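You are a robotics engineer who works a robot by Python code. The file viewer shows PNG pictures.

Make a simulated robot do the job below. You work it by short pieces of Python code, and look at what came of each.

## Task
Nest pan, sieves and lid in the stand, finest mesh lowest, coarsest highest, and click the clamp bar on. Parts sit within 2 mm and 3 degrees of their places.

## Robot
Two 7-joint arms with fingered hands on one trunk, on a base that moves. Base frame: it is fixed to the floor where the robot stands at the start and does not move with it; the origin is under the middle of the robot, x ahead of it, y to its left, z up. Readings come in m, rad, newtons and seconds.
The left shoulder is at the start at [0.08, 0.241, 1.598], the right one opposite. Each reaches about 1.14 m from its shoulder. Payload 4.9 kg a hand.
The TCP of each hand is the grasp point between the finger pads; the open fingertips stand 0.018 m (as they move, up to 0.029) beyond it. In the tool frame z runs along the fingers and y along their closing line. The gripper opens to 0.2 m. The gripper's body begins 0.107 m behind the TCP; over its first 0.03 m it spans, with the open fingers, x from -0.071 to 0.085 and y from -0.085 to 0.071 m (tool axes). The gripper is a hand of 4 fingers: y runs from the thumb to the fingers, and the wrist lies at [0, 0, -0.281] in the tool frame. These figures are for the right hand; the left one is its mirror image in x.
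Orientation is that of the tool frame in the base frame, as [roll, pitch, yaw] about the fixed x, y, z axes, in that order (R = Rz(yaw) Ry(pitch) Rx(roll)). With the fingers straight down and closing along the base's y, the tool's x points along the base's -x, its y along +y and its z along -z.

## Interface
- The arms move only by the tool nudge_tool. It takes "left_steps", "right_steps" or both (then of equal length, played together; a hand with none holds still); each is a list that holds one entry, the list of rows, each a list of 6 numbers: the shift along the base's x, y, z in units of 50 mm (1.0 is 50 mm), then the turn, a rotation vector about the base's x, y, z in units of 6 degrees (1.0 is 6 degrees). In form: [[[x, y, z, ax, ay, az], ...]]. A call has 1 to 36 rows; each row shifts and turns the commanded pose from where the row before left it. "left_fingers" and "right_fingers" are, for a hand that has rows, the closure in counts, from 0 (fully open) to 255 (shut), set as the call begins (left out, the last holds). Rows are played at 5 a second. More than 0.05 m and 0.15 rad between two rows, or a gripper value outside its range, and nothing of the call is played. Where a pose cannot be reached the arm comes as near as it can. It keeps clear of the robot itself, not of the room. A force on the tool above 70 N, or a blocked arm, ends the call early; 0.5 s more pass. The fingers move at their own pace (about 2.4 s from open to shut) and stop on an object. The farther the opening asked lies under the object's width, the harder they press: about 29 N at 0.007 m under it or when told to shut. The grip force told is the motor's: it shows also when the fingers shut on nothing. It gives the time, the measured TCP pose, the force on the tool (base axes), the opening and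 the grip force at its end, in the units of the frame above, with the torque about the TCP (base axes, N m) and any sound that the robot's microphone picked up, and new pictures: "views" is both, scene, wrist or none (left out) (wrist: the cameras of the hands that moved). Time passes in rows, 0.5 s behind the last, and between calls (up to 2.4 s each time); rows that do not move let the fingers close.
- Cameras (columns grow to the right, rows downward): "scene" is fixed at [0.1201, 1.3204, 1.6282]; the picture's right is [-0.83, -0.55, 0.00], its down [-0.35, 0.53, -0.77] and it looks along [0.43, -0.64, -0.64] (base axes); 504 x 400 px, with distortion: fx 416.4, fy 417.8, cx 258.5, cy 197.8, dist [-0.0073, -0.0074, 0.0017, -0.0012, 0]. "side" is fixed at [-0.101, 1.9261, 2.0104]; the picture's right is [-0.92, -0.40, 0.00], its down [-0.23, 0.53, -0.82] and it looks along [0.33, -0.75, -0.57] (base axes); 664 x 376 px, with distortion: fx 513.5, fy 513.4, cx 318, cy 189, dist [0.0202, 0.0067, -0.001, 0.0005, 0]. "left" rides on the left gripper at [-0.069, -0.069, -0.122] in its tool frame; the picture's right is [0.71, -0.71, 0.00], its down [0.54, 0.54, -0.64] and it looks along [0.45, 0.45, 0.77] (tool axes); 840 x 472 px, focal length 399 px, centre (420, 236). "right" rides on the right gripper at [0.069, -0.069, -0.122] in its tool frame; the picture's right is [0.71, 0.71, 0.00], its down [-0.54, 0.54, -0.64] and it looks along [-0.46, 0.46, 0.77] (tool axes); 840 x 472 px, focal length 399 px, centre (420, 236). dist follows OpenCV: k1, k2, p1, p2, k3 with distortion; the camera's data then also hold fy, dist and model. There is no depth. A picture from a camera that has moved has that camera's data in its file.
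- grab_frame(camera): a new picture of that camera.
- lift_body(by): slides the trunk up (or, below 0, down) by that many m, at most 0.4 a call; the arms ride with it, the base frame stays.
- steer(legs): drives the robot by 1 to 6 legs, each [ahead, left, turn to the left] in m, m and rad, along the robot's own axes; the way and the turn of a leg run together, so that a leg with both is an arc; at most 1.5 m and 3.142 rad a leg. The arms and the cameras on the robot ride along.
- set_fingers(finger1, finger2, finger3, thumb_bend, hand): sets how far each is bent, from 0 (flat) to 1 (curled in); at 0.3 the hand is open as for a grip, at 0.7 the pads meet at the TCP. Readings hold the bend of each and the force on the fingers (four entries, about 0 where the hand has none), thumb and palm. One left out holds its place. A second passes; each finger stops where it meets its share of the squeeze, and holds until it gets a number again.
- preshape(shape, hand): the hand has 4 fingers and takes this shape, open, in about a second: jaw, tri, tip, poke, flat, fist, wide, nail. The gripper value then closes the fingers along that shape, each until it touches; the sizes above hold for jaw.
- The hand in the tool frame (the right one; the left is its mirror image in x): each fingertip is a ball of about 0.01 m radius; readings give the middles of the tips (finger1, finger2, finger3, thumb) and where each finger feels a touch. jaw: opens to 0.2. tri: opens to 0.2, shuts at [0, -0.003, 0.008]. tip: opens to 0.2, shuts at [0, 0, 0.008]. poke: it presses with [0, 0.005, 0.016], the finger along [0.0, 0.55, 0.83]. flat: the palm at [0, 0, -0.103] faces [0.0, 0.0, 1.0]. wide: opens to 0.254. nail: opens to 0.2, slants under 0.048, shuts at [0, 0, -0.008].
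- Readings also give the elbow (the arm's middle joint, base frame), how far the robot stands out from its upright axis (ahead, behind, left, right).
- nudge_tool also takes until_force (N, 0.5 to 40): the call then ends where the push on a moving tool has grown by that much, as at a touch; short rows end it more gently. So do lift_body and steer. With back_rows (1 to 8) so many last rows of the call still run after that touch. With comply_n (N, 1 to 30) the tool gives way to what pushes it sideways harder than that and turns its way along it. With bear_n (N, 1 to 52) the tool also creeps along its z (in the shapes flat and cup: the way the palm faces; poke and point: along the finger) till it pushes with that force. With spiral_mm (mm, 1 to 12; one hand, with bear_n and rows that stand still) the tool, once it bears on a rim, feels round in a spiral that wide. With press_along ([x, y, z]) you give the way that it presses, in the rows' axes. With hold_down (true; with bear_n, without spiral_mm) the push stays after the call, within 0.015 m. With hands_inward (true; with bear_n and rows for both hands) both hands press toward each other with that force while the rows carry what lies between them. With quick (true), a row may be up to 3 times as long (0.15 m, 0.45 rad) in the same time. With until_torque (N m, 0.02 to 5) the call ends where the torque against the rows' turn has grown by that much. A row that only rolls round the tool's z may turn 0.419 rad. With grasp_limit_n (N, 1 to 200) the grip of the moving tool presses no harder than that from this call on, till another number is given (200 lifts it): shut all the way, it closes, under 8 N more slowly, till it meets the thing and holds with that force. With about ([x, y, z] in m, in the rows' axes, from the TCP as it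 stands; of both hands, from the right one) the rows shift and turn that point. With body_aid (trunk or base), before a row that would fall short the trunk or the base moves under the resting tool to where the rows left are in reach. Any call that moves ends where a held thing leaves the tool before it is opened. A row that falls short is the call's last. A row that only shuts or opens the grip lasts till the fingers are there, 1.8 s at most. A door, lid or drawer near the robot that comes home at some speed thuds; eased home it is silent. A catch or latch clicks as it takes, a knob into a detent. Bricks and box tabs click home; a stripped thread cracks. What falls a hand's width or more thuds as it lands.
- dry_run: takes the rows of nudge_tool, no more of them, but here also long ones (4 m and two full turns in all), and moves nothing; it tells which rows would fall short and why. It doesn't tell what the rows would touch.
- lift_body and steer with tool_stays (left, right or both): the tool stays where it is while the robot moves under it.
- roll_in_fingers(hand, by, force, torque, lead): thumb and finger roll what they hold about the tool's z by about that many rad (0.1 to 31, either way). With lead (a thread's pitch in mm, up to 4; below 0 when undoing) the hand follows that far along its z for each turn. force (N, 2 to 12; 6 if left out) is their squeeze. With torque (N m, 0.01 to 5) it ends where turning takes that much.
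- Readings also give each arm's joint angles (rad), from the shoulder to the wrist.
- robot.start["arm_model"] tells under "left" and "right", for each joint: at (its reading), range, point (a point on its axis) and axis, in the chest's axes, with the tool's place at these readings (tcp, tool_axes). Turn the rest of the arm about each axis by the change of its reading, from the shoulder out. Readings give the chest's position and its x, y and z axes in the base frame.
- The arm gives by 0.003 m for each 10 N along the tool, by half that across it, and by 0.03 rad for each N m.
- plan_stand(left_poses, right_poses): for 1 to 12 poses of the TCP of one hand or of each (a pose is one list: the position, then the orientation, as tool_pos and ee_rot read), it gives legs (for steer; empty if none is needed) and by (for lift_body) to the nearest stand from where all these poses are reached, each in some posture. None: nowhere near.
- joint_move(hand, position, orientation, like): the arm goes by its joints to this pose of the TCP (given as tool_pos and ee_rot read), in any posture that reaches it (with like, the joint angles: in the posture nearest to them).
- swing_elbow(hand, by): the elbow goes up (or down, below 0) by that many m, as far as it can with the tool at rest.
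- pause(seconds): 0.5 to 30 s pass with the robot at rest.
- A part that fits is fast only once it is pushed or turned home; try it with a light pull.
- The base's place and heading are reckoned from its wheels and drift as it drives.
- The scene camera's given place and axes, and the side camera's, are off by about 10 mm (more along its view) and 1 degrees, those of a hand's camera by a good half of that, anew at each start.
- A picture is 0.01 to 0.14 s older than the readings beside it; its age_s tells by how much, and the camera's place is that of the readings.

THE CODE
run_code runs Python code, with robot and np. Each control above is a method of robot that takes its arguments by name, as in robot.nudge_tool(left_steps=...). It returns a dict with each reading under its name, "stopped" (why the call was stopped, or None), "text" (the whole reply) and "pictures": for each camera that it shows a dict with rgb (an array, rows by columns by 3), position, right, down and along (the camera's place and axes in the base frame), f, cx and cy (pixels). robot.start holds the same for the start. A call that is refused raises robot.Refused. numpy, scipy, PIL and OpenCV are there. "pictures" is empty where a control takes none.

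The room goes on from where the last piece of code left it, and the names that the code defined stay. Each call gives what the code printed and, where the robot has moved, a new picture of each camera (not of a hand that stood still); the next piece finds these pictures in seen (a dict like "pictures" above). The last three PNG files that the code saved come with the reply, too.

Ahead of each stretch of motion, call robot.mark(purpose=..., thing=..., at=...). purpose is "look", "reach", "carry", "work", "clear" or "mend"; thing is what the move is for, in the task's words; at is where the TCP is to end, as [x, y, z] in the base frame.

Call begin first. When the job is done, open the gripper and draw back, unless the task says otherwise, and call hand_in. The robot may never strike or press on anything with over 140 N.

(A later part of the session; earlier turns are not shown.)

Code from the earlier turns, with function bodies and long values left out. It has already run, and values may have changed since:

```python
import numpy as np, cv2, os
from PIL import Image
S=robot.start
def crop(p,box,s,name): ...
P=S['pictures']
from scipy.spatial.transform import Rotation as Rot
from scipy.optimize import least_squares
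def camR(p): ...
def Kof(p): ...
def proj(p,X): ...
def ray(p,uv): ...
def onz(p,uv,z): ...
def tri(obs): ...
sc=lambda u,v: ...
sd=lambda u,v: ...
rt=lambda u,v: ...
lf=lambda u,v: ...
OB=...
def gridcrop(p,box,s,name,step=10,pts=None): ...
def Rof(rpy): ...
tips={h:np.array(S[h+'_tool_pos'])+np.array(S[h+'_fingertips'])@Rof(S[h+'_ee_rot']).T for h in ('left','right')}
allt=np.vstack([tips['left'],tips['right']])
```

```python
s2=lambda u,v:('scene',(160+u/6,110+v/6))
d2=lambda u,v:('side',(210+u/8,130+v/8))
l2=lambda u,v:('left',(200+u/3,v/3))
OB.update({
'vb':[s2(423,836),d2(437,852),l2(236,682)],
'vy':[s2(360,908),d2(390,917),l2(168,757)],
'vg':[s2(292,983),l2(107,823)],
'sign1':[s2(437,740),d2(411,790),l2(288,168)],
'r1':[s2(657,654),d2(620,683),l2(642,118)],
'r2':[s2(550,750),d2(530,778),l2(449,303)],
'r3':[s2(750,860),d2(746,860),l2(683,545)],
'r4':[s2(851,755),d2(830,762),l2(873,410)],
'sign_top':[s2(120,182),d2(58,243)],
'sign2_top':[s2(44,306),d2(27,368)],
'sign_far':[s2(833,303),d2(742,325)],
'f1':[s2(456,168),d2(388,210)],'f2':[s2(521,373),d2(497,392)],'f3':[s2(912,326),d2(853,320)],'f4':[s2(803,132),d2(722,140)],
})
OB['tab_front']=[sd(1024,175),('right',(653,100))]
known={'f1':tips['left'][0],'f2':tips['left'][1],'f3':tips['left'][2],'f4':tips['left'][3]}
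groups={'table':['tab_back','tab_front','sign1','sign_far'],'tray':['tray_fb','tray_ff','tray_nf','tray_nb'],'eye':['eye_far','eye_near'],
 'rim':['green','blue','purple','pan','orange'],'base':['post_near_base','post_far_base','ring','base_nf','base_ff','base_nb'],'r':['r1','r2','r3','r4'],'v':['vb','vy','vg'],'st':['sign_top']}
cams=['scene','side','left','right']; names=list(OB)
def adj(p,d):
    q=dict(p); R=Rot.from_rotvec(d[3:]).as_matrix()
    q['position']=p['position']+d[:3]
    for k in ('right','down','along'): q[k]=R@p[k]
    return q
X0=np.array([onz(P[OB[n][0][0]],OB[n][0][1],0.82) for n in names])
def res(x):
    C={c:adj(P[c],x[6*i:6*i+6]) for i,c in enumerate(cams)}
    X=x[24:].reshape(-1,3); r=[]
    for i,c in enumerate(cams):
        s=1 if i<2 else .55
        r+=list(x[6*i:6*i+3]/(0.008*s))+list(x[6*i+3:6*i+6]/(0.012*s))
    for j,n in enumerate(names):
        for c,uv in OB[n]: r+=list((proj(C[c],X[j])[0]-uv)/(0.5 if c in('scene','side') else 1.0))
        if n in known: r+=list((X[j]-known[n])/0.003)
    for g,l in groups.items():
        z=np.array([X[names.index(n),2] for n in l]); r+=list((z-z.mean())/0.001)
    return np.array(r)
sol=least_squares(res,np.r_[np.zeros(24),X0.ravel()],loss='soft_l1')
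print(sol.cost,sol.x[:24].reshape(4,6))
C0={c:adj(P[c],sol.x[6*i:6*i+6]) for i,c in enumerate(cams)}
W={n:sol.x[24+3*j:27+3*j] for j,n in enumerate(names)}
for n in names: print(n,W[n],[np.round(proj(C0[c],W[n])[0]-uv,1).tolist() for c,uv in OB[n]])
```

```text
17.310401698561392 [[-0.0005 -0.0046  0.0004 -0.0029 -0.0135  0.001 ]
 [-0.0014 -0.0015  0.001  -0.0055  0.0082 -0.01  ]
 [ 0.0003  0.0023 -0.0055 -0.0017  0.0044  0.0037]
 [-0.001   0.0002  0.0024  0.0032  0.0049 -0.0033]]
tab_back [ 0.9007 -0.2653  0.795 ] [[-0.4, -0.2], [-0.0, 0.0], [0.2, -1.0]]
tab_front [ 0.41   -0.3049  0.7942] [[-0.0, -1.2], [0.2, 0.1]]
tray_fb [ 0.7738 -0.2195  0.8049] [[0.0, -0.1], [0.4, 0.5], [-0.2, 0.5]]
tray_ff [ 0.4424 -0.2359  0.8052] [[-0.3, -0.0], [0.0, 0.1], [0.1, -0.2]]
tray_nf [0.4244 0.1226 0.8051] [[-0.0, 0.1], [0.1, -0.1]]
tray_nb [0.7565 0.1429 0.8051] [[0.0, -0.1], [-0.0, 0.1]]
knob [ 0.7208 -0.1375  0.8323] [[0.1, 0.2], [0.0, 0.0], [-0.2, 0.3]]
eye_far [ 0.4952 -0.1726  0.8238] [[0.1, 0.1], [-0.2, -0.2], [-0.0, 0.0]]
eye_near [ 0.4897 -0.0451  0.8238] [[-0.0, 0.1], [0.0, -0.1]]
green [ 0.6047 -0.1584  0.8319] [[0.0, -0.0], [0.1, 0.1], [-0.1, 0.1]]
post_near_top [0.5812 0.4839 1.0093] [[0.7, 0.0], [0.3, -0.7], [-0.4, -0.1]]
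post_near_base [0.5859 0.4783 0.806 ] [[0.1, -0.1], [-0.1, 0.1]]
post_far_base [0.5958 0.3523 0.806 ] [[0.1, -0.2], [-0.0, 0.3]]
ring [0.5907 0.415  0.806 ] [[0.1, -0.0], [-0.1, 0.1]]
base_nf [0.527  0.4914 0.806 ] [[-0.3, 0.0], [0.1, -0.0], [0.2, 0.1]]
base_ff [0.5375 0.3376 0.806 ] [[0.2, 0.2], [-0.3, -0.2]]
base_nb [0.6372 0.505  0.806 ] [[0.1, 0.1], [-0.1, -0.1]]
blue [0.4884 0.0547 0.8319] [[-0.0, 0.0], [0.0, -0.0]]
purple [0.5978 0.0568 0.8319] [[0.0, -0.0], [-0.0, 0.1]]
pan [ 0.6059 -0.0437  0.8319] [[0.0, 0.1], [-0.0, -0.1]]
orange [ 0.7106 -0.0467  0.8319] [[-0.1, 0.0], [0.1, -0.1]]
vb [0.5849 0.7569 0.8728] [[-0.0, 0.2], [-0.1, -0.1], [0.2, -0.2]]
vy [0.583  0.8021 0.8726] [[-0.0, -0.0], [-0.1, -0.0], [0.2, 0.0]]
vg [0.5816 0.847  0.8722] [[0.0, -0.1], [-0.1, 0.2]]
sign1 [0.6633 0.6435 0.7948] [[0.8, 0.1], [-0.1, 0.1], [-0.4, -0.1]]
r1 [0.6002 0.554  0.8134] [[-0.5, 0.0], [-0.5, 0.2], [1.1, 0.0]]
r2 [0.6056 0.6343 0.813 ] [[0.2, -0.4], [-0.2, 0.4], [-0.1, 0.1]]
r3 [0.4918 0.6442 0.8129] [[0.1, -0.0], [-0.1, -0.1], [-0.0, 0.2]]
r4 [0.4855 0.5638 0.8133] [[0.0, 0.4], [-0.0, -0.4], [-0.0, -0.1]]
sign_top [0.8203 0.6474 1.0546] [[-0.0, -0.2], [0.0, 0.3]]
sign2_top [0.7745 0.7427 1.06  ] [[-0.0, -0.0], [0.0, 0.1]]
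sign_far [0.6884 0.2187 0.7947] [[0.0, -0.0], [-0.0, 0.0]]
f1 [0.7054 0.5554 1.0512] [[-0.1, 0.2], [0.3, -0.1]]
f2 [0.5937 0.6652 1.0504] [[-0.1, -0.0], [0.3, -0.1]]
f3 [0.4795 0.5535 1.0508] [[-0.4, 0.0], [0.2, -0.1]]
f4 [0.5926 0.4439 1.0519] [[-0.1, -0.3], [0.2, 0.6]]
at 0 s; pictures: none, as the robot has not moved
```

```python
def circ(c,r,n=72,R=None):
    a=np.linspace(0,2*np.pi,n,endpoint=False)
    L=np.c_[r*np.cos(a),r*np.sin(a),0*a]
    if R is not None: L=L@R.T
    return np.array(c)+L
# green rim outer points in the right picture
pts=[(720,540),(706,503),(670,484),(620,477),(560,483),(500,505),(455,540),(436,580),(445,620),(700,595)]
X=np.array([onz(C0['right'],rt(*q)[1],0.832) for q in pts])
def fitc(X):
    A=np.c_[2*X[:,:2],np.ones(len(X))]; s=np.linalg.lstsq(A,(X[:,:2]**2).sum(1),rcond=None)[0]
    r=np.sqrt(s[2]+s[0]**2+s[1]**2); return s[:2],r,np.linalg.norm(X[:,:2]-s[:2],axis=1)-r
print(fitc(X))
print('red',onz(C0['scene'],sc(395,250)[1],0.832))
for q in [(190,641),(354,641),(272,590),(272,692)]: print(onz(C0['scene'],sc(*q)[1],0.808))
# post
cl=C0['left']; d=(W['post_near_top']-cl['position'])@cl['along']
print('pin dia',112/6*d/399, 'post dia',165/6*(d+0.015)/399)
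for z in (0.985,0.99,0.995): print(z,(proj(cl,[W['post_near_top'][0],W['post_near_top'][1],z])[0]-[440,0])*6)
def ori(yaw): # fingers down; yaw 0: tool y along base +y
    return (Rot.from_euler('z',yaw,degrees=True)*Rot.from_euler('xyz',[np.pi,0,np.pi]))
def pose(p,yaw): return list(p)+list(ori(yaw).as_euler('xyz'))
poses=[pose([0.56,-0.07,0.83],-60),pose([0.67,0.03,0.83],-45),pose([0.56,-0.18,0.83],-60),pose([0.71,-0.047,0.83],-45),pose([0.72,-0.138,0.83],-45),pose([0.72,-0.138,0.95],-45),pose([0.493,-0.11,0.82],-90),pose([0.54,0.415,0.83],-86),pose([0.59,0.415,1.06],-86)]
print(robot.plan_stand(left_poses=poses))
```

```text
(array([ 0.6064, -0.1562]), np.float64(0.04194581820274243), array([-0.0006,  0.0009,  0.0004, -0.0003, -0.0004, -0.0001,  0.0001, -0.0001,  0.0003, -0.0002]))
red [0.7035 0.0663 0.832 ]
[0.6255 0.4408 0.808 ]
[0.5541 0.3943 0.808 ]
[0.6112 0.3802 0.808 ]
[0.5695 0.4531 0.808 ]
pin dia 0.007576603132542697 post dia 0.012195794558515672
0.985 [674.7003 332.016 ]
0.99 [692.2403 352.2737]
0.995 [710.5557 373.427 ]
{'stopped': None, 'text': 'legs: [[0.075, -0.075, 0.0]]\nby: -0.2', 'legs': [[0.075, -0.075, 0.0]], 'by': -0.2, 'pictures': {}}
at 0 s; pictures: scene, side
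```

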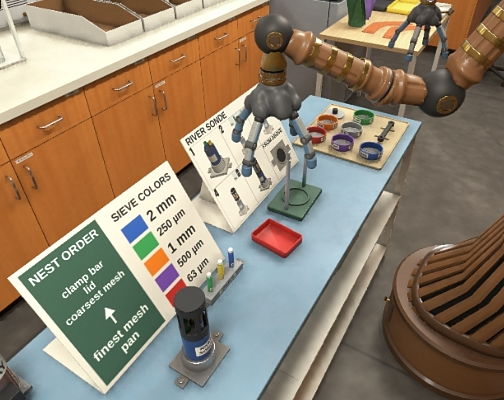

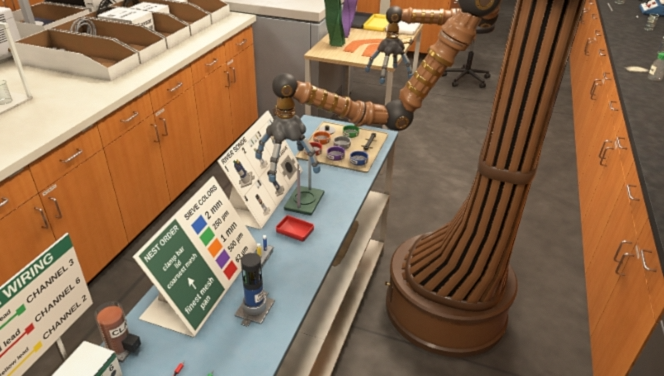

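```python
AM=S['arm_model']
def fk(q,h='left',chest=None,axes=None):
    m=AM[h]; R=np.eye(3); t=np.zeros(3); pts=[]
    for i in range(7):
        p=np.array(m['point'][i]); a=np.array(m['axis'][i]); a=a/np.linalg.norm(a)
        pts.append(R@p+t)
        Ri=Rot.from_rotvec(a*(q[i]-m['at'][i])).as_matrix()
        t=t+R@(p-Ri@p); R=R@Ri
    tcp=R@np.array(m['tcp'])+t; Rt=R@np.array(m['tool_axes']).T
    A=np.array(S['chest axes']).T; c=np.array(S['chest position']) if chest is None else chest
    return A@tcp+c, A@Rt, np.array(pts)@A.T+c
print(fk(AM['left']['at']))
rng=np.array(AM['left']['range'])
def ik(p,R,q0,dz=0,dxy=(0,0),margin=0.08):
    c=np.array(S['chest position'])+[dxy[0],dxy[1],dz]
    lo,hi=rng[:,0]+margin,rng[:,1]-margin
    def f(q):
        a,b,_=fk(q,chest=c); return np.r_[(a-p)*10,Rot.from_matrix(b@R.T).as_rotvec(),0.003*(q-q0)]
    s=least_squares(f,np.clip(q0,lo+1e-3,hi-1e-3),bounds=(lo,hi))
    return s.x,np.linalg.norm(s.fun[:3])/10,np.linalg.norm(s.fun[3:6]),fk(s.x,chest=c)[2][3]
q0=np.array(AM['left']['at'])
for dz in (-0.1,-0.15,-0.2,-0.25,-0.3):
    print('dz',dz)
    for ps in poses+[pose([0.5929,0.5542,1.0591],0)]:
        q,e,er,el=ik(np.array(ps[:3]),Rof(ps[3:]),q0,dz)
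        print(ps[:3],q.round(2),round(e,4),round(er,3),el.round(2))
```

```text
(array([0.5892, 0.5555, 1.0604]), array([[-1.    , -0.    ,  0.002 ],
       [ 0.    ,  1.    , -0.0003],
       [-0.002 , -0.0003, -1.    ]]), array([[0.0798, 0.2407, 1.7083],
       [0.0797, 0.2407, 1.598 ],
       [0.127 , 0.2615, 1.4741],
       [0.2686, 0.332 , 1.2008],
       [0.3821, 0.4088, 1.2204],
       [0.5885, 0.5557, 1.3411],
       [0.5887, 0.5556, 1.2711]]))
dz -0.1
[0.56, -0.07, 0.83] [-0.34  0.28 -0.3   1.48  0.08 -1.75  1.17] 0.0 0.0 [0.23 0.18 1.08]
[0.67, 0.03, 0.83] [-0.25  0.4  -0.14  1.29  0.06 -1.69  1.17] 0.0 0.0 [0.28 0.18 1.1 ]
[0.56, -0.18, 0.83] [-0.56  0.44 -0.24  1.25  0.1  -1.67  1.32] 0.0 0.0 [0.27 0.11 1.11]
[0.71, -0.047, 0.83] [-0.39  0.58 -0.08  1.01  0.04 -1.58  1.24] 0.0 0.0 [0.34 0.13 1.15]
[0.72, -0.138, 0.83] [-0.53  0.77 -0.    0.68  0.   -1.44  1.32] 0.0 0.0 [0.37 0.07 1.2 ]
[0.72, -0.138, 0.95] [-0.51  0.74 -0.05  1.02  0.03 -1.76  1.34] 0.0 0.0 [0.37 0.08 1.19]
[0.493, -0.11, 0.82] [-0.34  0.21 -0.44  1.55  0.09 -1.75  0.79] 0.0 0.0 [0.2  0.18 1.07]
[0.54, 0.415, 0.83] [ 0.35  0.09  0.02  1.71 -0.   -1.8  -0.29] 0.0 0.0 [0.16 0.27 1.06]
[0.59, 0.415, 1.06] [ 1.27  0.88 -1.39  1.92  0.94 -1.93  0.54] 0.0 0.0 [0.22 0.56 1.22]
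[0.5929, 0.5542, 1.0591] [-0.25  0.87  1.24  1.73 -0.88 -1.93  0.34] 0.0 0.0 [0.43 0.19 1.22]
dz -0.15
[0.56, -0.07, 0.83] [-0.34  0.29 -0.3   1.58  0.09 -1.86  1.17] 0.0 0.0 [0.23 0.17 1.03]
[0.67, 0.03, 0.83] [-0.24  0.41 -0.14  1.4   0.06 -1.81  1.17] 0.0 0.0 [0.29 0.18 1.05]
[0.56, -0.18, 0.83] [-0.55  0.45 -0.25  1.36  0.11 -1.79  1.32] 0.0 0.0 [0.27 0.11 1.06]
[0.71, -0.047, 0.83] [-0.38  0.58 -0.09  1.13  0.05 -1.71  1.24] 0.0 0.0 [0.34 0.13 1.1 ]
[0.72, -0.138, 0.83] [-0.52  0.73 -0.03  0.86  0.02 -1.59  1.33] 0.0 0.0 [0.37 0.08 1.14]
[0.72, -0.138, 0.95] [-0.51  0.76 -0.05  1.11  0.04 -1.86  1.34] 0.0 0.0 [0.37 0.08 1.15]
[0.493, -0.11, 0.82] [-0.34  0.23 -0.43  1.65  0.1  -1.86  0.79] 0.0 0.0 [0.2  0.18 1.02]
[0.54, 0.415, 0.83] [ 0.36  0.11  0.    1.81 -0.   -1.92 -0.29] 0.0 0.0 [0.16 0.27 1.01]
[0.59, 0.415, 1.06] [ 1.26  1.   -1.38  1.96  1.09 -1.93  0.62] 0.0 0.0 [0.24 0.59 1.21]
[0.5929, 0.5542, 1.0591] [-0.26  1.    1.27  1.76 -1.03 -1.93  0.25] 0.0 0.0 [0.46 0.18 1.22]
dz -0.2
[0.56, -0.07, 0.83] [ 0.1   0.43 -0.89  1.67  0.36 -1.93  1.4 ] 0.0 0.0 [0.29 0.23 1.  ]
[0.67, 0.03, 0.83] [-0.24  0.43 -0.14  1.49  0.06 -1.92  1.18] 0.0 0.0 [0.3  0.18 1.01]
[0.56, -0.18, 0.83] [-0.55  0.47 -0.24  1.45  0.11 -1.9   1.33] 0.0 0.0 [0.28 0.11 1.02]
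[0.71, -0.047, 0.83] [-0.37  0.59 -0.09  1.23  0.05 -1.82  1.25] 0.0 0.0 [0.34 0.13 1.05]
[0.72, -0.138, 0.83] [-0.51  0.73 -0.05  0.98  0.03 -1.71  1.34] 0.0 0.0 [0.37 0.08 1.09]
[0.72, -0.138, 0.95] [-0.29  0.83 -0.45  1.17  0.35 -1.93  1.52] 0.0 0.0 [0.41 0.12 1.12]
[0.493, -0.11, 0.82] [ 0.1   0.39 -1.04  1.74  0.36 -1.93  1.03] 0.0 0.0 [0.27 0.23 0.99]
[0.54, 0.415, 0.83] [-0.75  0.46  1.42  1.9  -0.49 -1.93 -0.77] 0.0 0.0 [0.26 0.13 1.  ]
[0.59, 0.415, 1.06] [-0.58  1.12  1.36  1.98 -1.22 -1.93 -1.21] 0.0 0.0 [0.44 0.05 1.21]
[0.5929, 0.5542, 1.0591] [-0.26  1.11  1.28  1.79 -1.16 -1.93  0.19] 0.0 0.0 [0.48 0.18 1.21]
dz -0.25
[0.56, -0.07, 0.83] [ 0.26  0.64 -1.19  1.74  0.63 -1.93  1.63] 0.0 0.0 [0.36 0.28 1.  ]
[0.67, 0.03, 0.83] [ 0.27  0.63 -0.91  1.56  0.52 -1.93  1.52] 0.0 0.0 [0.36 0.28 1.  ]
[0.56, -0.18, 0.83] [-0.17  0.62 -0.84  1.52  0.48 -1.93  1.6 ] 0.0 0.0 [0.35 0.16 1.  ]
[0.71, -0.047, 0.83] [-0.37  0.62 -0.09  1.31  0.06 -1.92  1.25] 0.0 0.0 [0.35 0.13 1.01]
[0.72, -0.138, 0.83] [-0.51  0.75 -0.05  1.08  0.04 -1.82  1.34] 0.0 0.0 [0.37 0.08 1.05]
[0.72, -0.138, 0.95] [-0.13  0.96 -0.78  1.22  0.67 -1.93  1.7 ] 0.0 0.0 [0.46 0.16 1.12]
[0.493, -0.11, 0.82] [ 0.23  0.61 -1.29  1.81  0.63 -1.93  1.26] 0.0 0.0 [0.35 0.26 0.99]
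[0.54, 0.415, 0.83] [-0.73  0.66  1.49  1.97 -0.71 -1.93 -0.96] 0.0 0.0 [0.31 0.09 1.  ]
[0.59, 0.415, 1.06] [-0.57  1.22  1.32  1.99 -1.34 -1.93 -1.26] 0.0 0.0 [0.46 0.05 1.21]
[0.5929, 0.5542, 1.0591] [-0.25  1.22  1.27  1.8  -1.28 -1.93  0.14] 0.0 0.0 [0.5  0.17 1.21]
dz -0.3
[0.56, -0.07, 0.83] [ 0.29  0.8  -1.29  1.79  0.82 -1.93  1.77] 0.0 0.0 [0.4  0.3  0.99]
[0.67, 0.03, 0.83] [ 0.37  0.79 -1.11  1.62  0.74 -1.93  1.69] 0.0 0.0 [0.4  0.32 1.  ]
[0.56, -0.18, 0.83] [-0.05  0.79 -1.06  1.58  0.72 -1.93  1.77] 0.0 0.0 [0.41 0.19 1.  ]
[0.71, -0.047, 0.83] [ 0.03  0.78 -0.78  1.37  0.56 -1.93  1.58] 0.0 0.0 [0.42 0.22 1.  ]
[0.72, -0.138, 0.83] [-0.51  0.77 -0.05  1.15  0.04 -1.92  1.34] 0.0 0.0 [0.38 0.07 1.01]
[0.72, -0.138, 0.95] [-0.06  1.09 -0.94  1.25  0.87 -1.93  1.8 ] 0.0 0.0 [0.48 0.18 1.11]
[0.493, -0.11, 0.82] [ 0.24  0.77 -1.37  1.87  0.82 -1.93  1.41] 0.0 0.0 [0.4  0.28 0.98]
[0.54, 0.415, 0.83] [ 1.42  0.81 -1.5   2.03  0.88 -1.93  0.51] 0.0 0.0 [0.17 0.56 0.99]
[0.59, 0.415, 1.06] [-0.56  1.33  1.28  1.98 -1.45 -1.93 -1.3 ] 0.0 0.0 [0.47 0.04 1.2 ]
[0.5929, 0.5542, 1.0591] [-0.25  1.33  1.25  1.79 -1.39 -1.93  0.1 ] 0.0 0.0 [0.51 0.17 1.2 ]
at 0 s; pictures: none, as the robot has not moved
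```

```python
from scipy.interpolate import PchipInterpolator
from scipy.spatial.transform import Slerp
last=S
LOG=[]
def cur(h='left'): return np.array(last[h+'_tool_pos']),Rot.from_euler('xyz',last[h+'_ee_rot'])
def mkrows(wps,vmax=0.04,wmax=0.12,nmin=3,start=None,smooth=0.03):
    """wps: list of (pos,Rot or None); rounded polyline with eased speed"""
    p0,r0=cur() if start is None else start
    Ps=[p0];Rs=[r0]
    for p,r in wps: Ps.append(np.array(p,float)); Rs.append(Rs[-1] if r is None else r)
    Ps=np.array(Ps)
    seg=np.array([max(np.linalg.norm(Ps[i+1]-Ps[i])/vmax,(Rs[i+1]*Rs[i].inv()).magnitude()/wmax,1e-3) for i in range(len(Ps)-1)])
    s=np.r_[0,np.cumsum(seg)]; T=s[-1]
    sl=Slerp(s,Rot.concatenate(Rs))
    n=max(nmin,int(np.ceil(T+2)))
    w=np.minimum(np.minimum(np.arange(1,n+1),np.arange(n,0,-1))/3,1.0); u=np.r_[0,np.cumsum(w)]/w.sum()*T
    k=smooth/vmax
    def at(x):
        h=min(k,x,T-x); xs=np.clip(x+np.linspace(-h,h,9),0,T)
        return np.array([np.interp(xs,s,Ps[:,j]).mean() for j in range(3)])
    pp=np.array([at(x) for x in u]); rr=sl(np.clip(u,0,T))
    rows=[list((pp[i+1]-pp[i])/0.05)+list(np.degrees((rr[i+1]*rr[i].inv()).as_rotvec())/6) for i in range(n)]
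    return [[float(v) for v in r] for r in rows]
def show(r,keys=('tool_pos','ee_rot','ft_force','ft_torque','opening','grip_force','bend','finger forces','fingertips','joint angles')):
    print('stopped:',r['stopped'],'t',r.get('time_s'))
    for k in keys: print(' ',k,r.get('left_'+k))
    extra=[l for l in r['text'].split('\n') if not l.startswith(('left_','right_','time_s','trunk','robot x','stands','chest'))]
    if extra: print(' ',extra)
def rec(r,quiet=False):
    global last
    last=r; LOG.append(r)
    if not quiet: show(r)
    return r
def go(wps,vmax=0.04,wmax=0.12,nmin=3,tail=0,smooth=0.03,quiet=False,**kw):
    rows=mkrows(wps,vmax,wmax,nmin,smooth=smooth)+[[0.]*6]*tail
    return rec(robot.nudge_tool(left_steps=[rows],**kw),quiet)
# nominal camera in tool frame
pl,rl=cur()
CT=dict(position=np.array([-0.069,-0.069,-0.122]),**{k:rl.inv().apply(P['left'][k]) for k in('right','down','along')})
print(CT, rl.inv().apply(P['left']['position']-pl))
def camat(p,r,ct=None):
    ct=ct or CT
    return dict(position=np.array(p)+r.apply(ct['position']),f=399.1,cx=420.,cy=236.,**{k:r.apply(ct[k]) for k in('right','down','along')})
feat=np.array([W['ring'],W['post_near_base'],W['post_far_base'],W['post_near_top'],[0.596,0.352,1.009],W['base_nf'],W['base_ff']])
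for p,y in [((0.50,0.33,1.06),-70),((0.48,0.30,1.06),-70),((0.50,0.30,1.06),-60),((0.52,0.30,1.06),-45),((0.48,0.34,1.06),-85),((0.53,0.33,1.06),-65)]:
    print(p,y,proj(camat(p,ori(y)),feat).round(0).tolist())
print(robot.dry_run(left_steps=[mkrows([((0.50,0.31,1.06),ori(-65))])])['text'])
```

```text
{'position': array([-0.069, -0.069, -0.122]), 'right': array([ 0.7071, -0.7071,  0.0001]), 'down': array([ 0.5422,  0.5421, -0.642 ]), 'along': array([0.4539, 0.454 , 0.7667])} [-0.0689 -0.0673 -0.1219]
(0.5, 0.33, 1.06) -70 [[377.0, 163.0], [407.0, 205.0], [341.0, 113.0], [409.0, 362.0], [288.0, 253.0], [459.0, 196.0], [386.0, 73.0]]
(0.48, 0.3, 1.06) -70 [[374.0, 191.0], [403.0, 229.0], [340.0, 146.0], [403.0, 387.0], [291.0, 294.0], [452.0, 221.0], [383.0, 111.0]]
(0.5, 0.3, 1.06) -60 [[367.0, 178.0], [389.0, 221.0], [341.0, 127.0], [382.0, 380.0], [290.0, 271.0], [440.0, 220.0], [392.0, 98.0]]
(0.52, 0.3, 1.06) -45 [[354.0, 162.0], [364.0, 210.0], [341.0, 105.0], [342.0, 370.0], [287.0, 242.0], [414.0, 219.0], [401.0, 89.0]]
(0.48, 0.34, 1.06) -85 [[386.0, 173.0], [427.0, 207.0], [340.0, 135.0], [440.0, 364.0], [290.0, 281.0], [475.0, 187.0], [371.0, 87.0]]
(0.53, 0.33, 1.06) -65 [[393.0, 150.0], [418.0, 196.0], [363.0, 96.0], [426.0, 354.0], [323.0, 230.0], [472.0, 190.0], [415.0, 58.0]]
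every row is in reach
left fingertips at the last pose, as now bent (base frame): [[0.545, 0.212, 1.053], [0.599, 0.358, 1.052], [0.452, 0.411, 1.052], [0.399, 0.265, 1.052]]
at 0 s; pictures: scene, side
```

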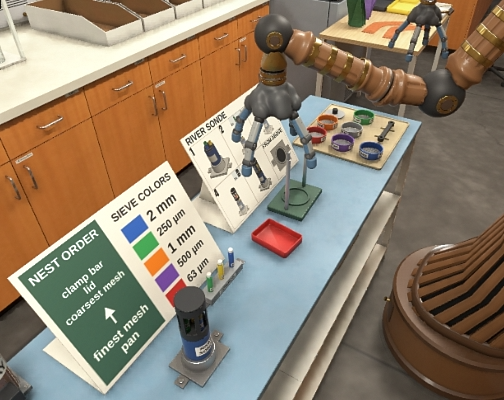

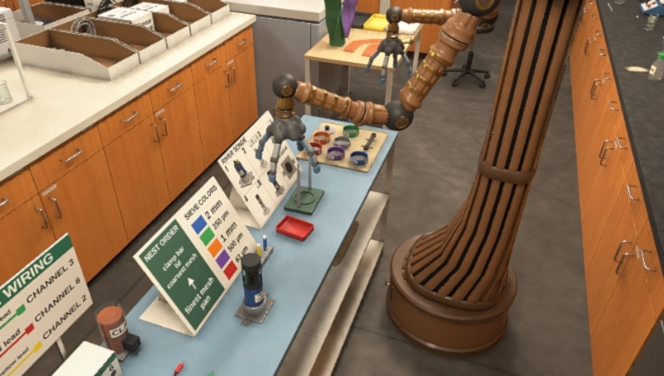

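```python
robot.mark(purpose="reach",thing="pan",at=[0.56,-0.07,0.82])
r=go([((0.525,0.335,1.058),ori(-72))],views='both',tail=1)
V={}
def keep(name,r=None):
    r=r or last
    p=robot.grab_frame(camera='left')['pictures']['left']
    V[name]=dict(pic=p,pos=np.array(r['left_tool_pos']),rot=Rot.from_euler('xyz',r['left_ee_rot']),r=r)
    return V[name]
v=keep('A')
gridcrop(v['pic'],(280,30,520,400),3,'a.png')
```

```text
stopped: None t 3.8
  tool_pos [0.5238, 0.3373, 1.0575]
  ee_rot [3.141, 0.001, 1.886]
  ft_force [0.7, 0.3, 0.6]
  ft_torque [0.01, 0.0, 0.0]
  opening 0.2
  grip_force 0.1
  bend [0.3, 0.3, 0.3, 0.3]
  finger forces [0.1, 0.0, 0.1, 0.1, 0.1, 0.0]
  fingertips [[-0.1102, 0.0008, 0.0087], [0.0001, 0.1102, 0.0082], [0.1097, 0.0004, 0.0082], [0.0005, -0.11, 0.0074]]
  joint angles [-1.028, 0.443, 1.527, 2.046, -0.49, -2.014, -0.407]
  ["left joints allow a turn about the tool's z of: [2.618, -4.189]"]
at 4 s; pictures: scene, left, side, a.png
```

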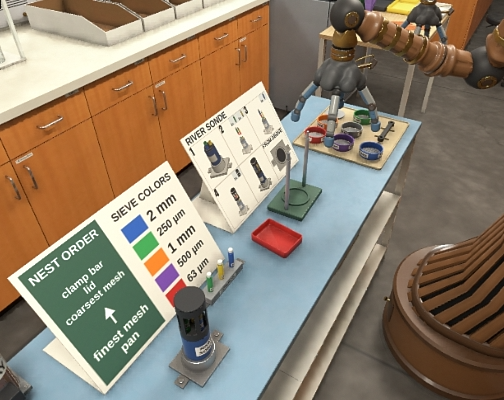

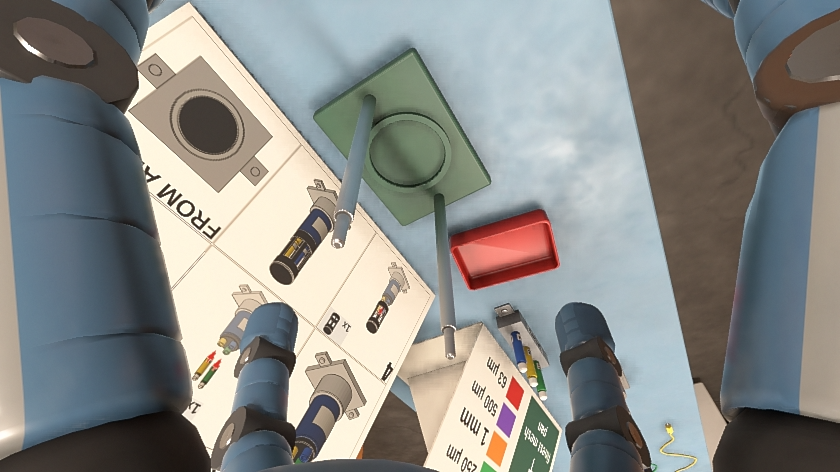

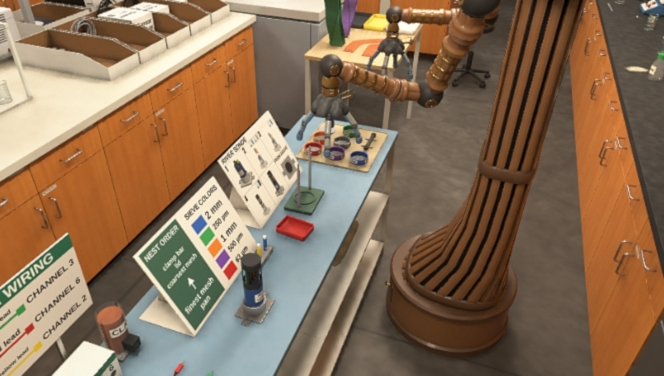

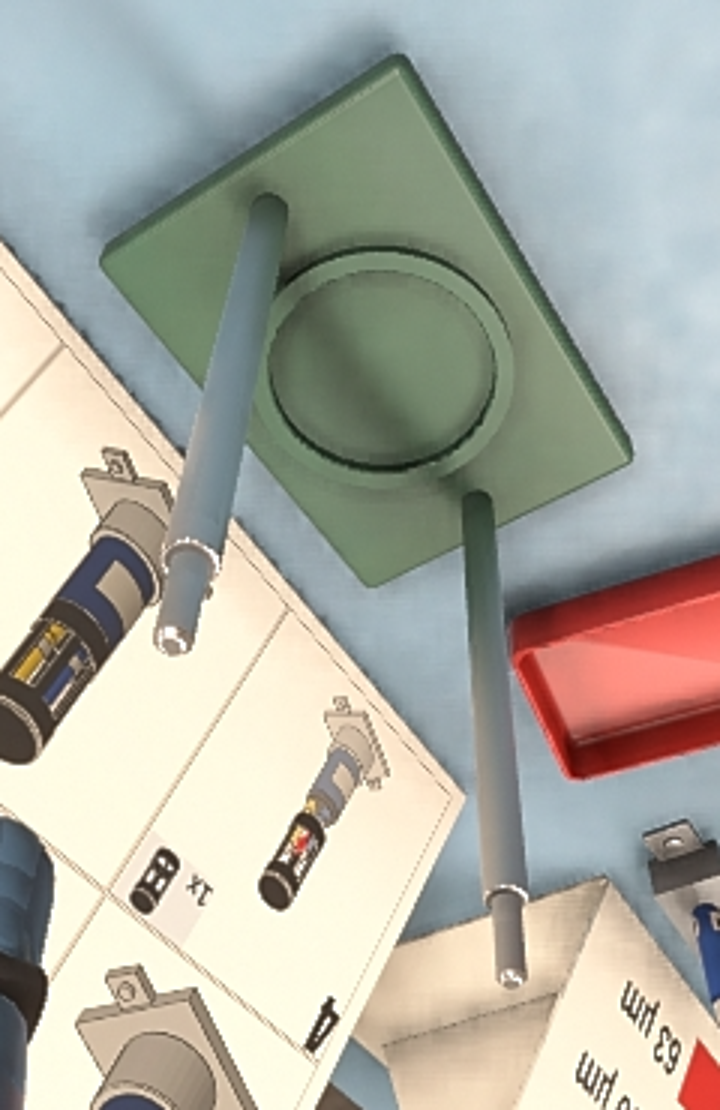

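```python
wp=[((0.51,0.20,1.05),ori(-68)),((0.555,-0.075,0.92),ori(-55))]
print(robot.dry_run(left_steps=[mkrows(wp)])['text'])
r=go(wp,views='both',tail=1)
v=keep('B')
gridcrop(v['pic'],(150,0,700,472),2,'a.png')
```

```text
every row is in reach
left fingertips at the last pose, as now bent (base frame): [[0.618, -0.166, 0.913], [0.645, -0.012, 0.913], [0.492, 0.015, 0.913], [0.464, -0.138, 0.913]]
stopped: None t 7.1
  tool_pos [0.5531, -0.0752, 0.9192]
  ee_rot [3.141, -0.004, 2.178]
  ft_force [-0.3, 0.4, -0.4]
  ft_torque [-0.02, 0.02, 0.03]
  opening 0.2
  grip_force 0.1
  bend [0.3, 0.3, 0.3, 0.3]
  finger forces [0.0, 0.0, 0.0, 0.1, 0.0, 0.0]
  fingertips [[-0.1102, 0.0008, 0.0087], [0.0001, 0.1102, 0.0082], [0.1097, 0.0004, 0.0082], [0.0005, -0.11, 0.0074]]
  joint angles [-1.468, 0.935, 1.806, 1.482, -0.935, -1.326, 0.435]
  ["left joints allow a turn about the tool's z of: [4.014, -2.793]"]
at 7 s; pictures: scene, left, side, a.png
```

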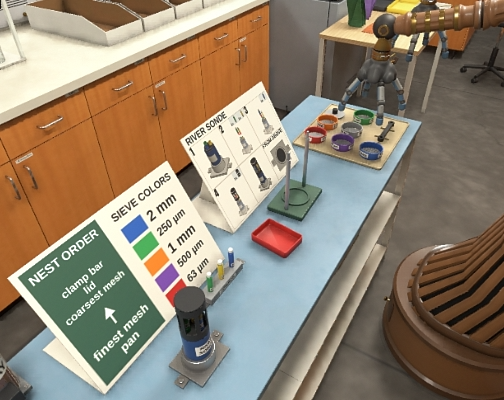

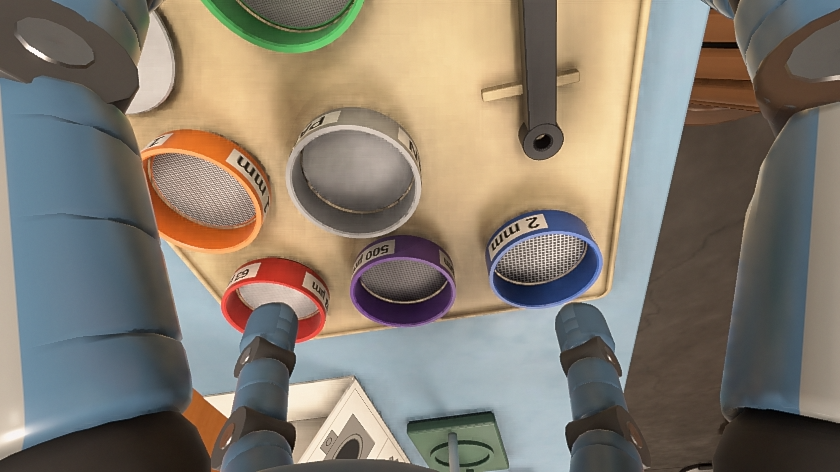

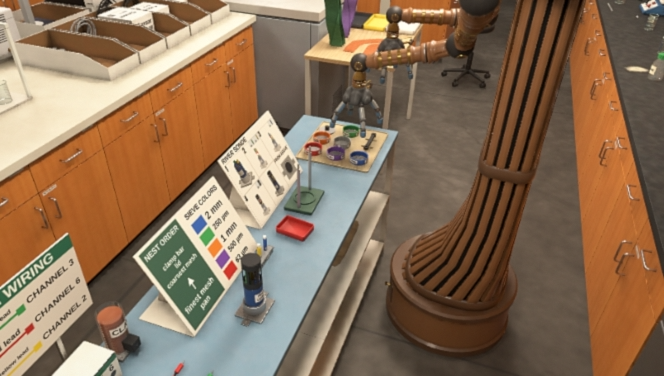

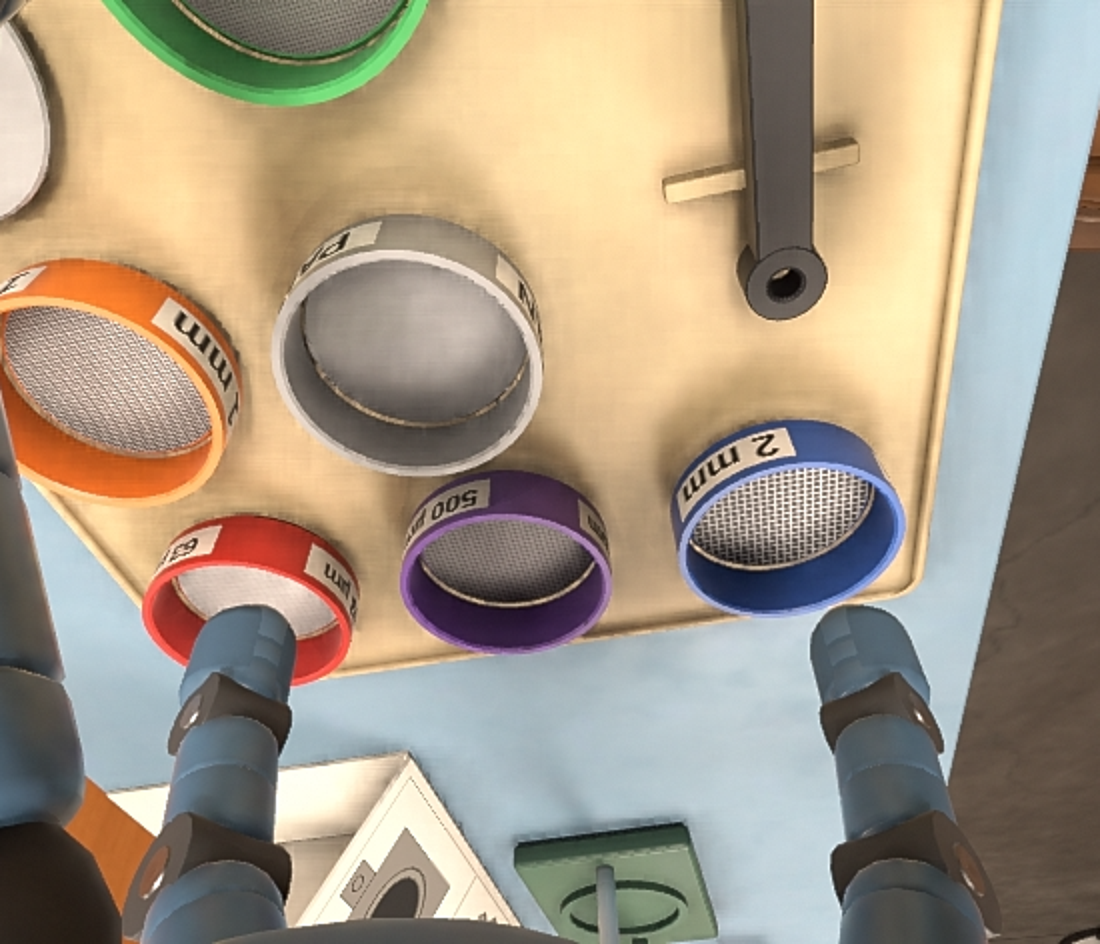

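```python
from scipy.ndimage import map_coordinates, gaussian_filter
V['0']=dict(pic=P['left'],pos=np.array(S['left_tool_pos']),rot=Rot.from_euler('xyz',S['left_ee_rot']),r=S)
def avgpic(n=4):
    ps=[robot.grab_frame(camera='left')['pictures']['left'] for i in range(n)]
    q=dict(ps[0]); q['rgb']=np.mean([p['rgb'].astype(float) for p in ps],0).round().astype(np.uint8); return q
V['B']['pic']=avgpic()
for k,v in V.items():
    c=camat(v['pos'],v['rot']); print(k,v['pic']['position']-c['position'],v['pic']['along']-c['along'],v['pic']['right']-c['right'])
gridcrop(V['B']['pic'],(270,90,470,340),5,'a.png')
gridcrop(V['A']['pic'],(300,35,510,260),5,'b.png')
gridcrop(V['A']['pic'],(310,195,570,375),5,'c.png')
```

```text
A [-0.0007  0.0009 -0.0003] [-0.0004  0.0027  0.0018] [0.0003 0.0005 0.0026]
B [0.0003 0.001  0.0014] [ 0.0002 -0.0002 -0.0001] [-0.0001 -0.0003 -0.0004]
0 [-0.0001  0.0017 -0.0001] [0. 0. 0.] [ 0. -0.  0.]
at 7 s; pictures: a.png, b.png, c.png
```

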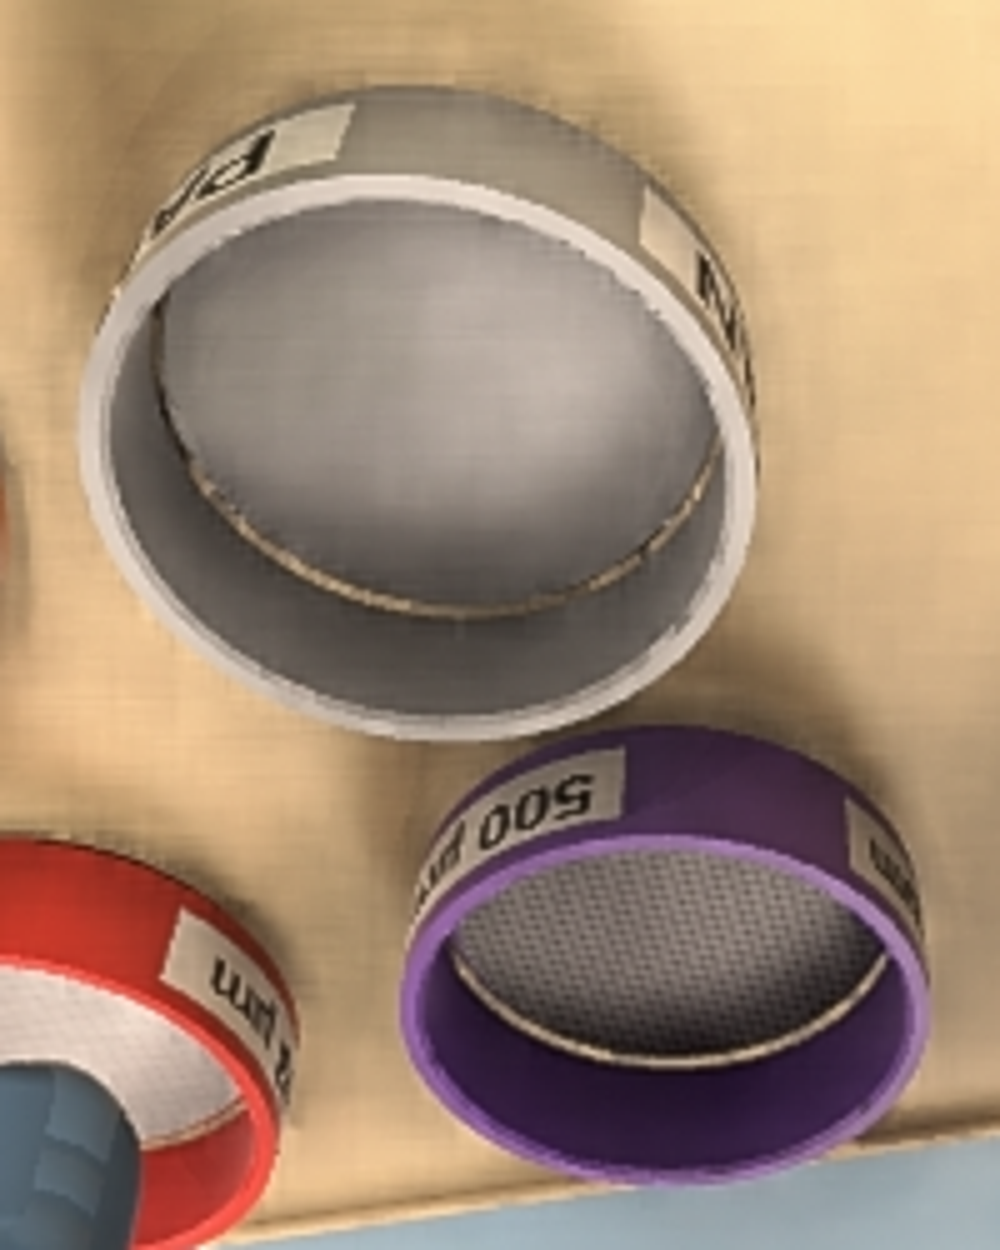

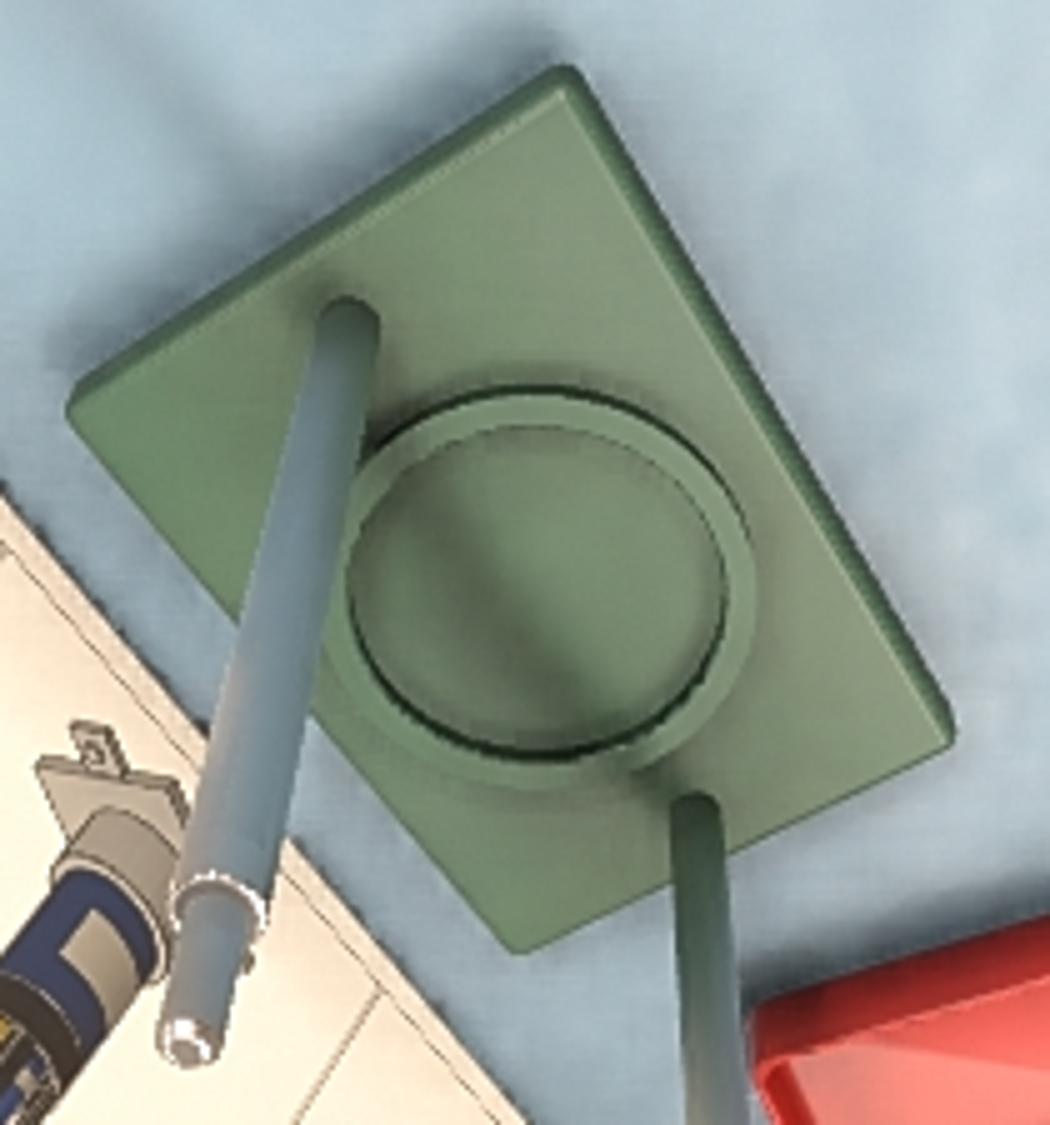

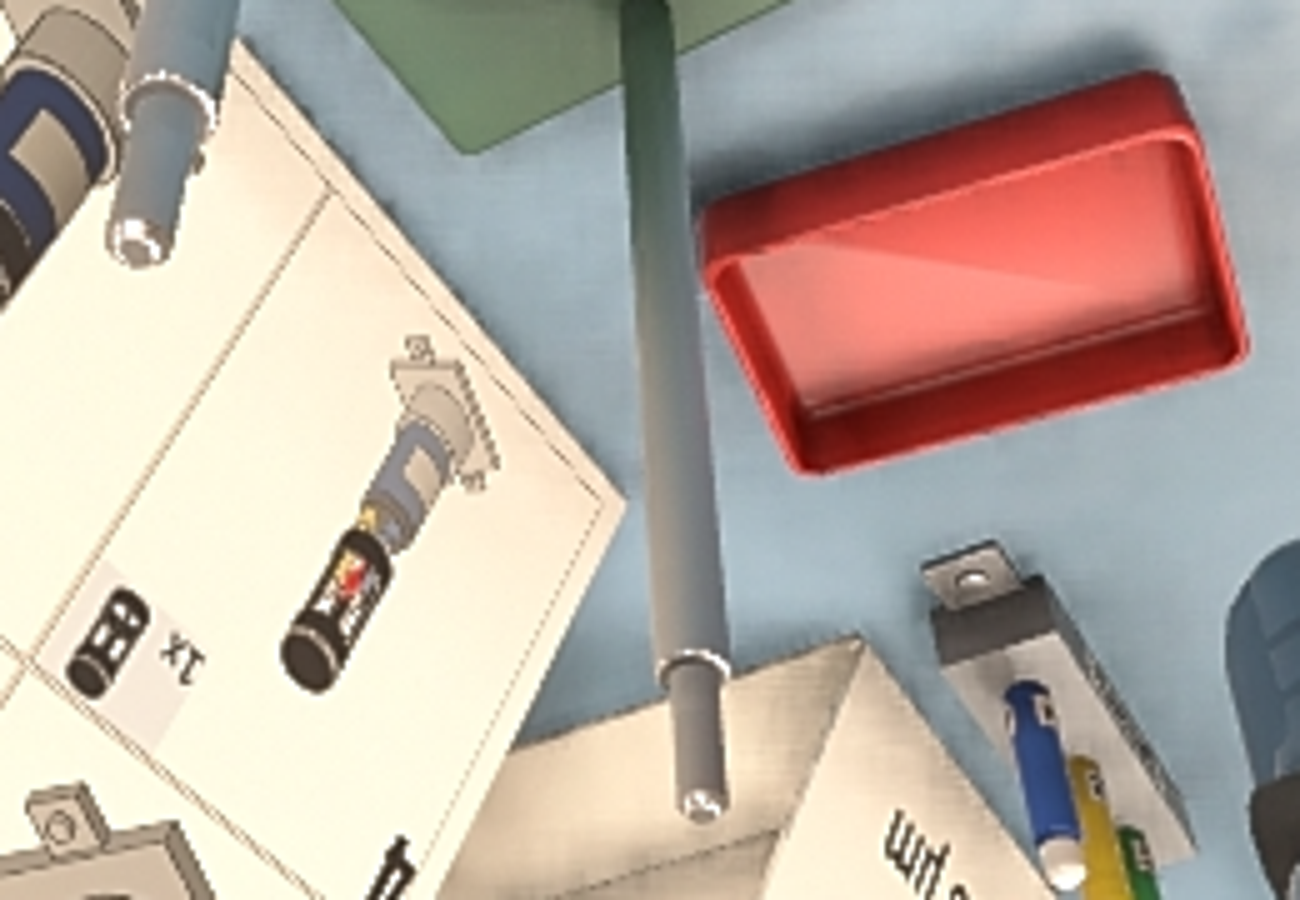

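```python
def edges(pic,cam,c,r,rng_px=2.0,n=120,R=None,thr=6,amask=None):
    img=gaussian_filter(pic['rgb'].astype(float),(0.6,0.6,0))
    X=circ(c,r,n,R); uv=proj(cam,X); t=np.roll(uv,-1,0)-np.roll(uv,1,0); t/=np.linalg.norm(t,axis=1)[:,None]
    nn=np.c_[t[:,1],-t[:,0]]; s=np.arange(-rng_px-0.5,rng_px+0.51,0.1); out=[]
    H,Wd=img.shape[:2]
    for i in range(n):
        if amask is not None and not amask(i*360/n): continue
        if not(4<uv[i,0]<Wd-4 and 4<uv[i,1]<H-4): continue
        pr=0
        for o in (-1,0,1):
            q=uv[i]+o*t[i]+s[:,None]*nn[i]
            pr=pr+np.stack([map_coordinates(img[...,k],[q[:,1]-.5,q[:,0]-.5],order=1) for k in range(3)],1)/3
        g=np.linalg.norm(pr[10:]-pr[:-10],axis=1); j=g.argmax()
        if g[j]>thr and 0<j<len(g)-1: out.append(uv[i]+s[5+j]*nn[i])
    return np.array(out)
def rays(cam,uv):
    uv=np.atleast_2d(uv); return np.c_[(uv[:,0]-cam['cx'])/cam['f'],(uv[:,1]-cam['cy'])/cam['f'],np.ones(len(uv))]@camR(cam)
def circres(cam,uv,c,r,R=None):
    """pixel distance of edge points to the projected circle"""
    n=np.array([0,0,1.]) if R is None else R[:,2]
    def f(uv):
        d=rays(cam,uv); X=cam['position']+d*(((c-cam['position'])@n)/(d@n))[:,None]
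        return np.linalg.norm(X-c,axis=1)-r
    f0=f(uv); return f0/np.hypot(f(uv+[1,0])-f0,f(uv+[0,1])-f0)
def fitrim(pic,cam,c,r,free=('x','y','r'),its=(3,2,1.5),**kw):
    x=np.r_[c,r].astype(float); idx=['xyzr'.index(k) for k in free]
    for rp in its:
        e=edges(pic,cam,x[:3],x[3],rp,**kw)
        def f(y):
            z=x.copy(); z[idx]=y; return circres(cam,e,z[:3],z[3])
        s=least_squares(f,x[idx],loss='cauchy',f_scale=0.4,x_scale=0.001); x[idx]=s.x
    good=np.abs(s.fun)<0.7
    return x,e[good],float(np.std(s.fun[good]))
def initc(cam,pts,z):
    X=np.array([onz(cam,q,z) for q in pts]); c,r,_=fitc(X); return np.r_[c,z],r
cb=V['B']['pic']; a5=lambda u,v:(270+u/5,90+v/5); a2=lambda u,v:(150+u/2,v/2)
ini={'pan':[a5(80,420),a5(380,175),a5(757,480),a5(450,742),a5(200,665),a5(620,245)],
'purple':[a5(400,1005),a5(660,835),a5(930,1020),a5(680,1185)],
'blue':[a2(677,545),a2(810,461),a2(906,520),a2(770,616)],
'orange':[a2(40,296),a2(160,340),a2(228,430),a2(130,505),a2(40,482)],
'red':[a2(143,610),a2(220,556),a2(352,635),a2(310,682)],
'green':[a2(105,3),a2(200,85),a2(290,106),a2(380,75),a2(427,5)]}
E={}; allp=[]
for k,p in ini.items():
    c,r_=initc(cb,p,0.832); x,e,sd_=fitrim(cb,cb,c,r_,its=(2,1.5)); E[('B',k)]=e; allp+=list(e); print(k,c,r_,x,len(e),sd_)
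gridcrop(cb,(130,0,620,350),3,'a.png',pts=allp)
```

```text
pan [ 0.6009 -0.0422  0.832 ] 0.042021088188023976 [ 0.6008 -0.0424  0.832   0.0418] 116 0.2055414401602067
purple [0.5911 0.0611 0.832 ] 0.041199718025484805 [0.5912 0.0614 0.832  0.0414] 98 0.22136978709498772
blue [0.482  0.0555 0.832 ] 0.04133587524062595 [0.4816 0.0568 0.832  0.0413] 97 0.2627907304223453
orange [ 0.705  -0.0467  0.832 ] 0.04126409258340476 [ 0.7066 -0.0468  0.832   0.0418] 85 0.22439236064878895
red [0.6997 0.0645 0.832 ] 0.04185852468208295 [0.7004 0.0646 0.832  0.0421] 56 0.31745553686372263
green [ 0.6008 -0.1655  0.832 ] 0.0419121009140431 [ 0.6009 -0.1661  0.832   0.0423] 40 0.12730959386298749
at 7 s; pictures: a.png
```

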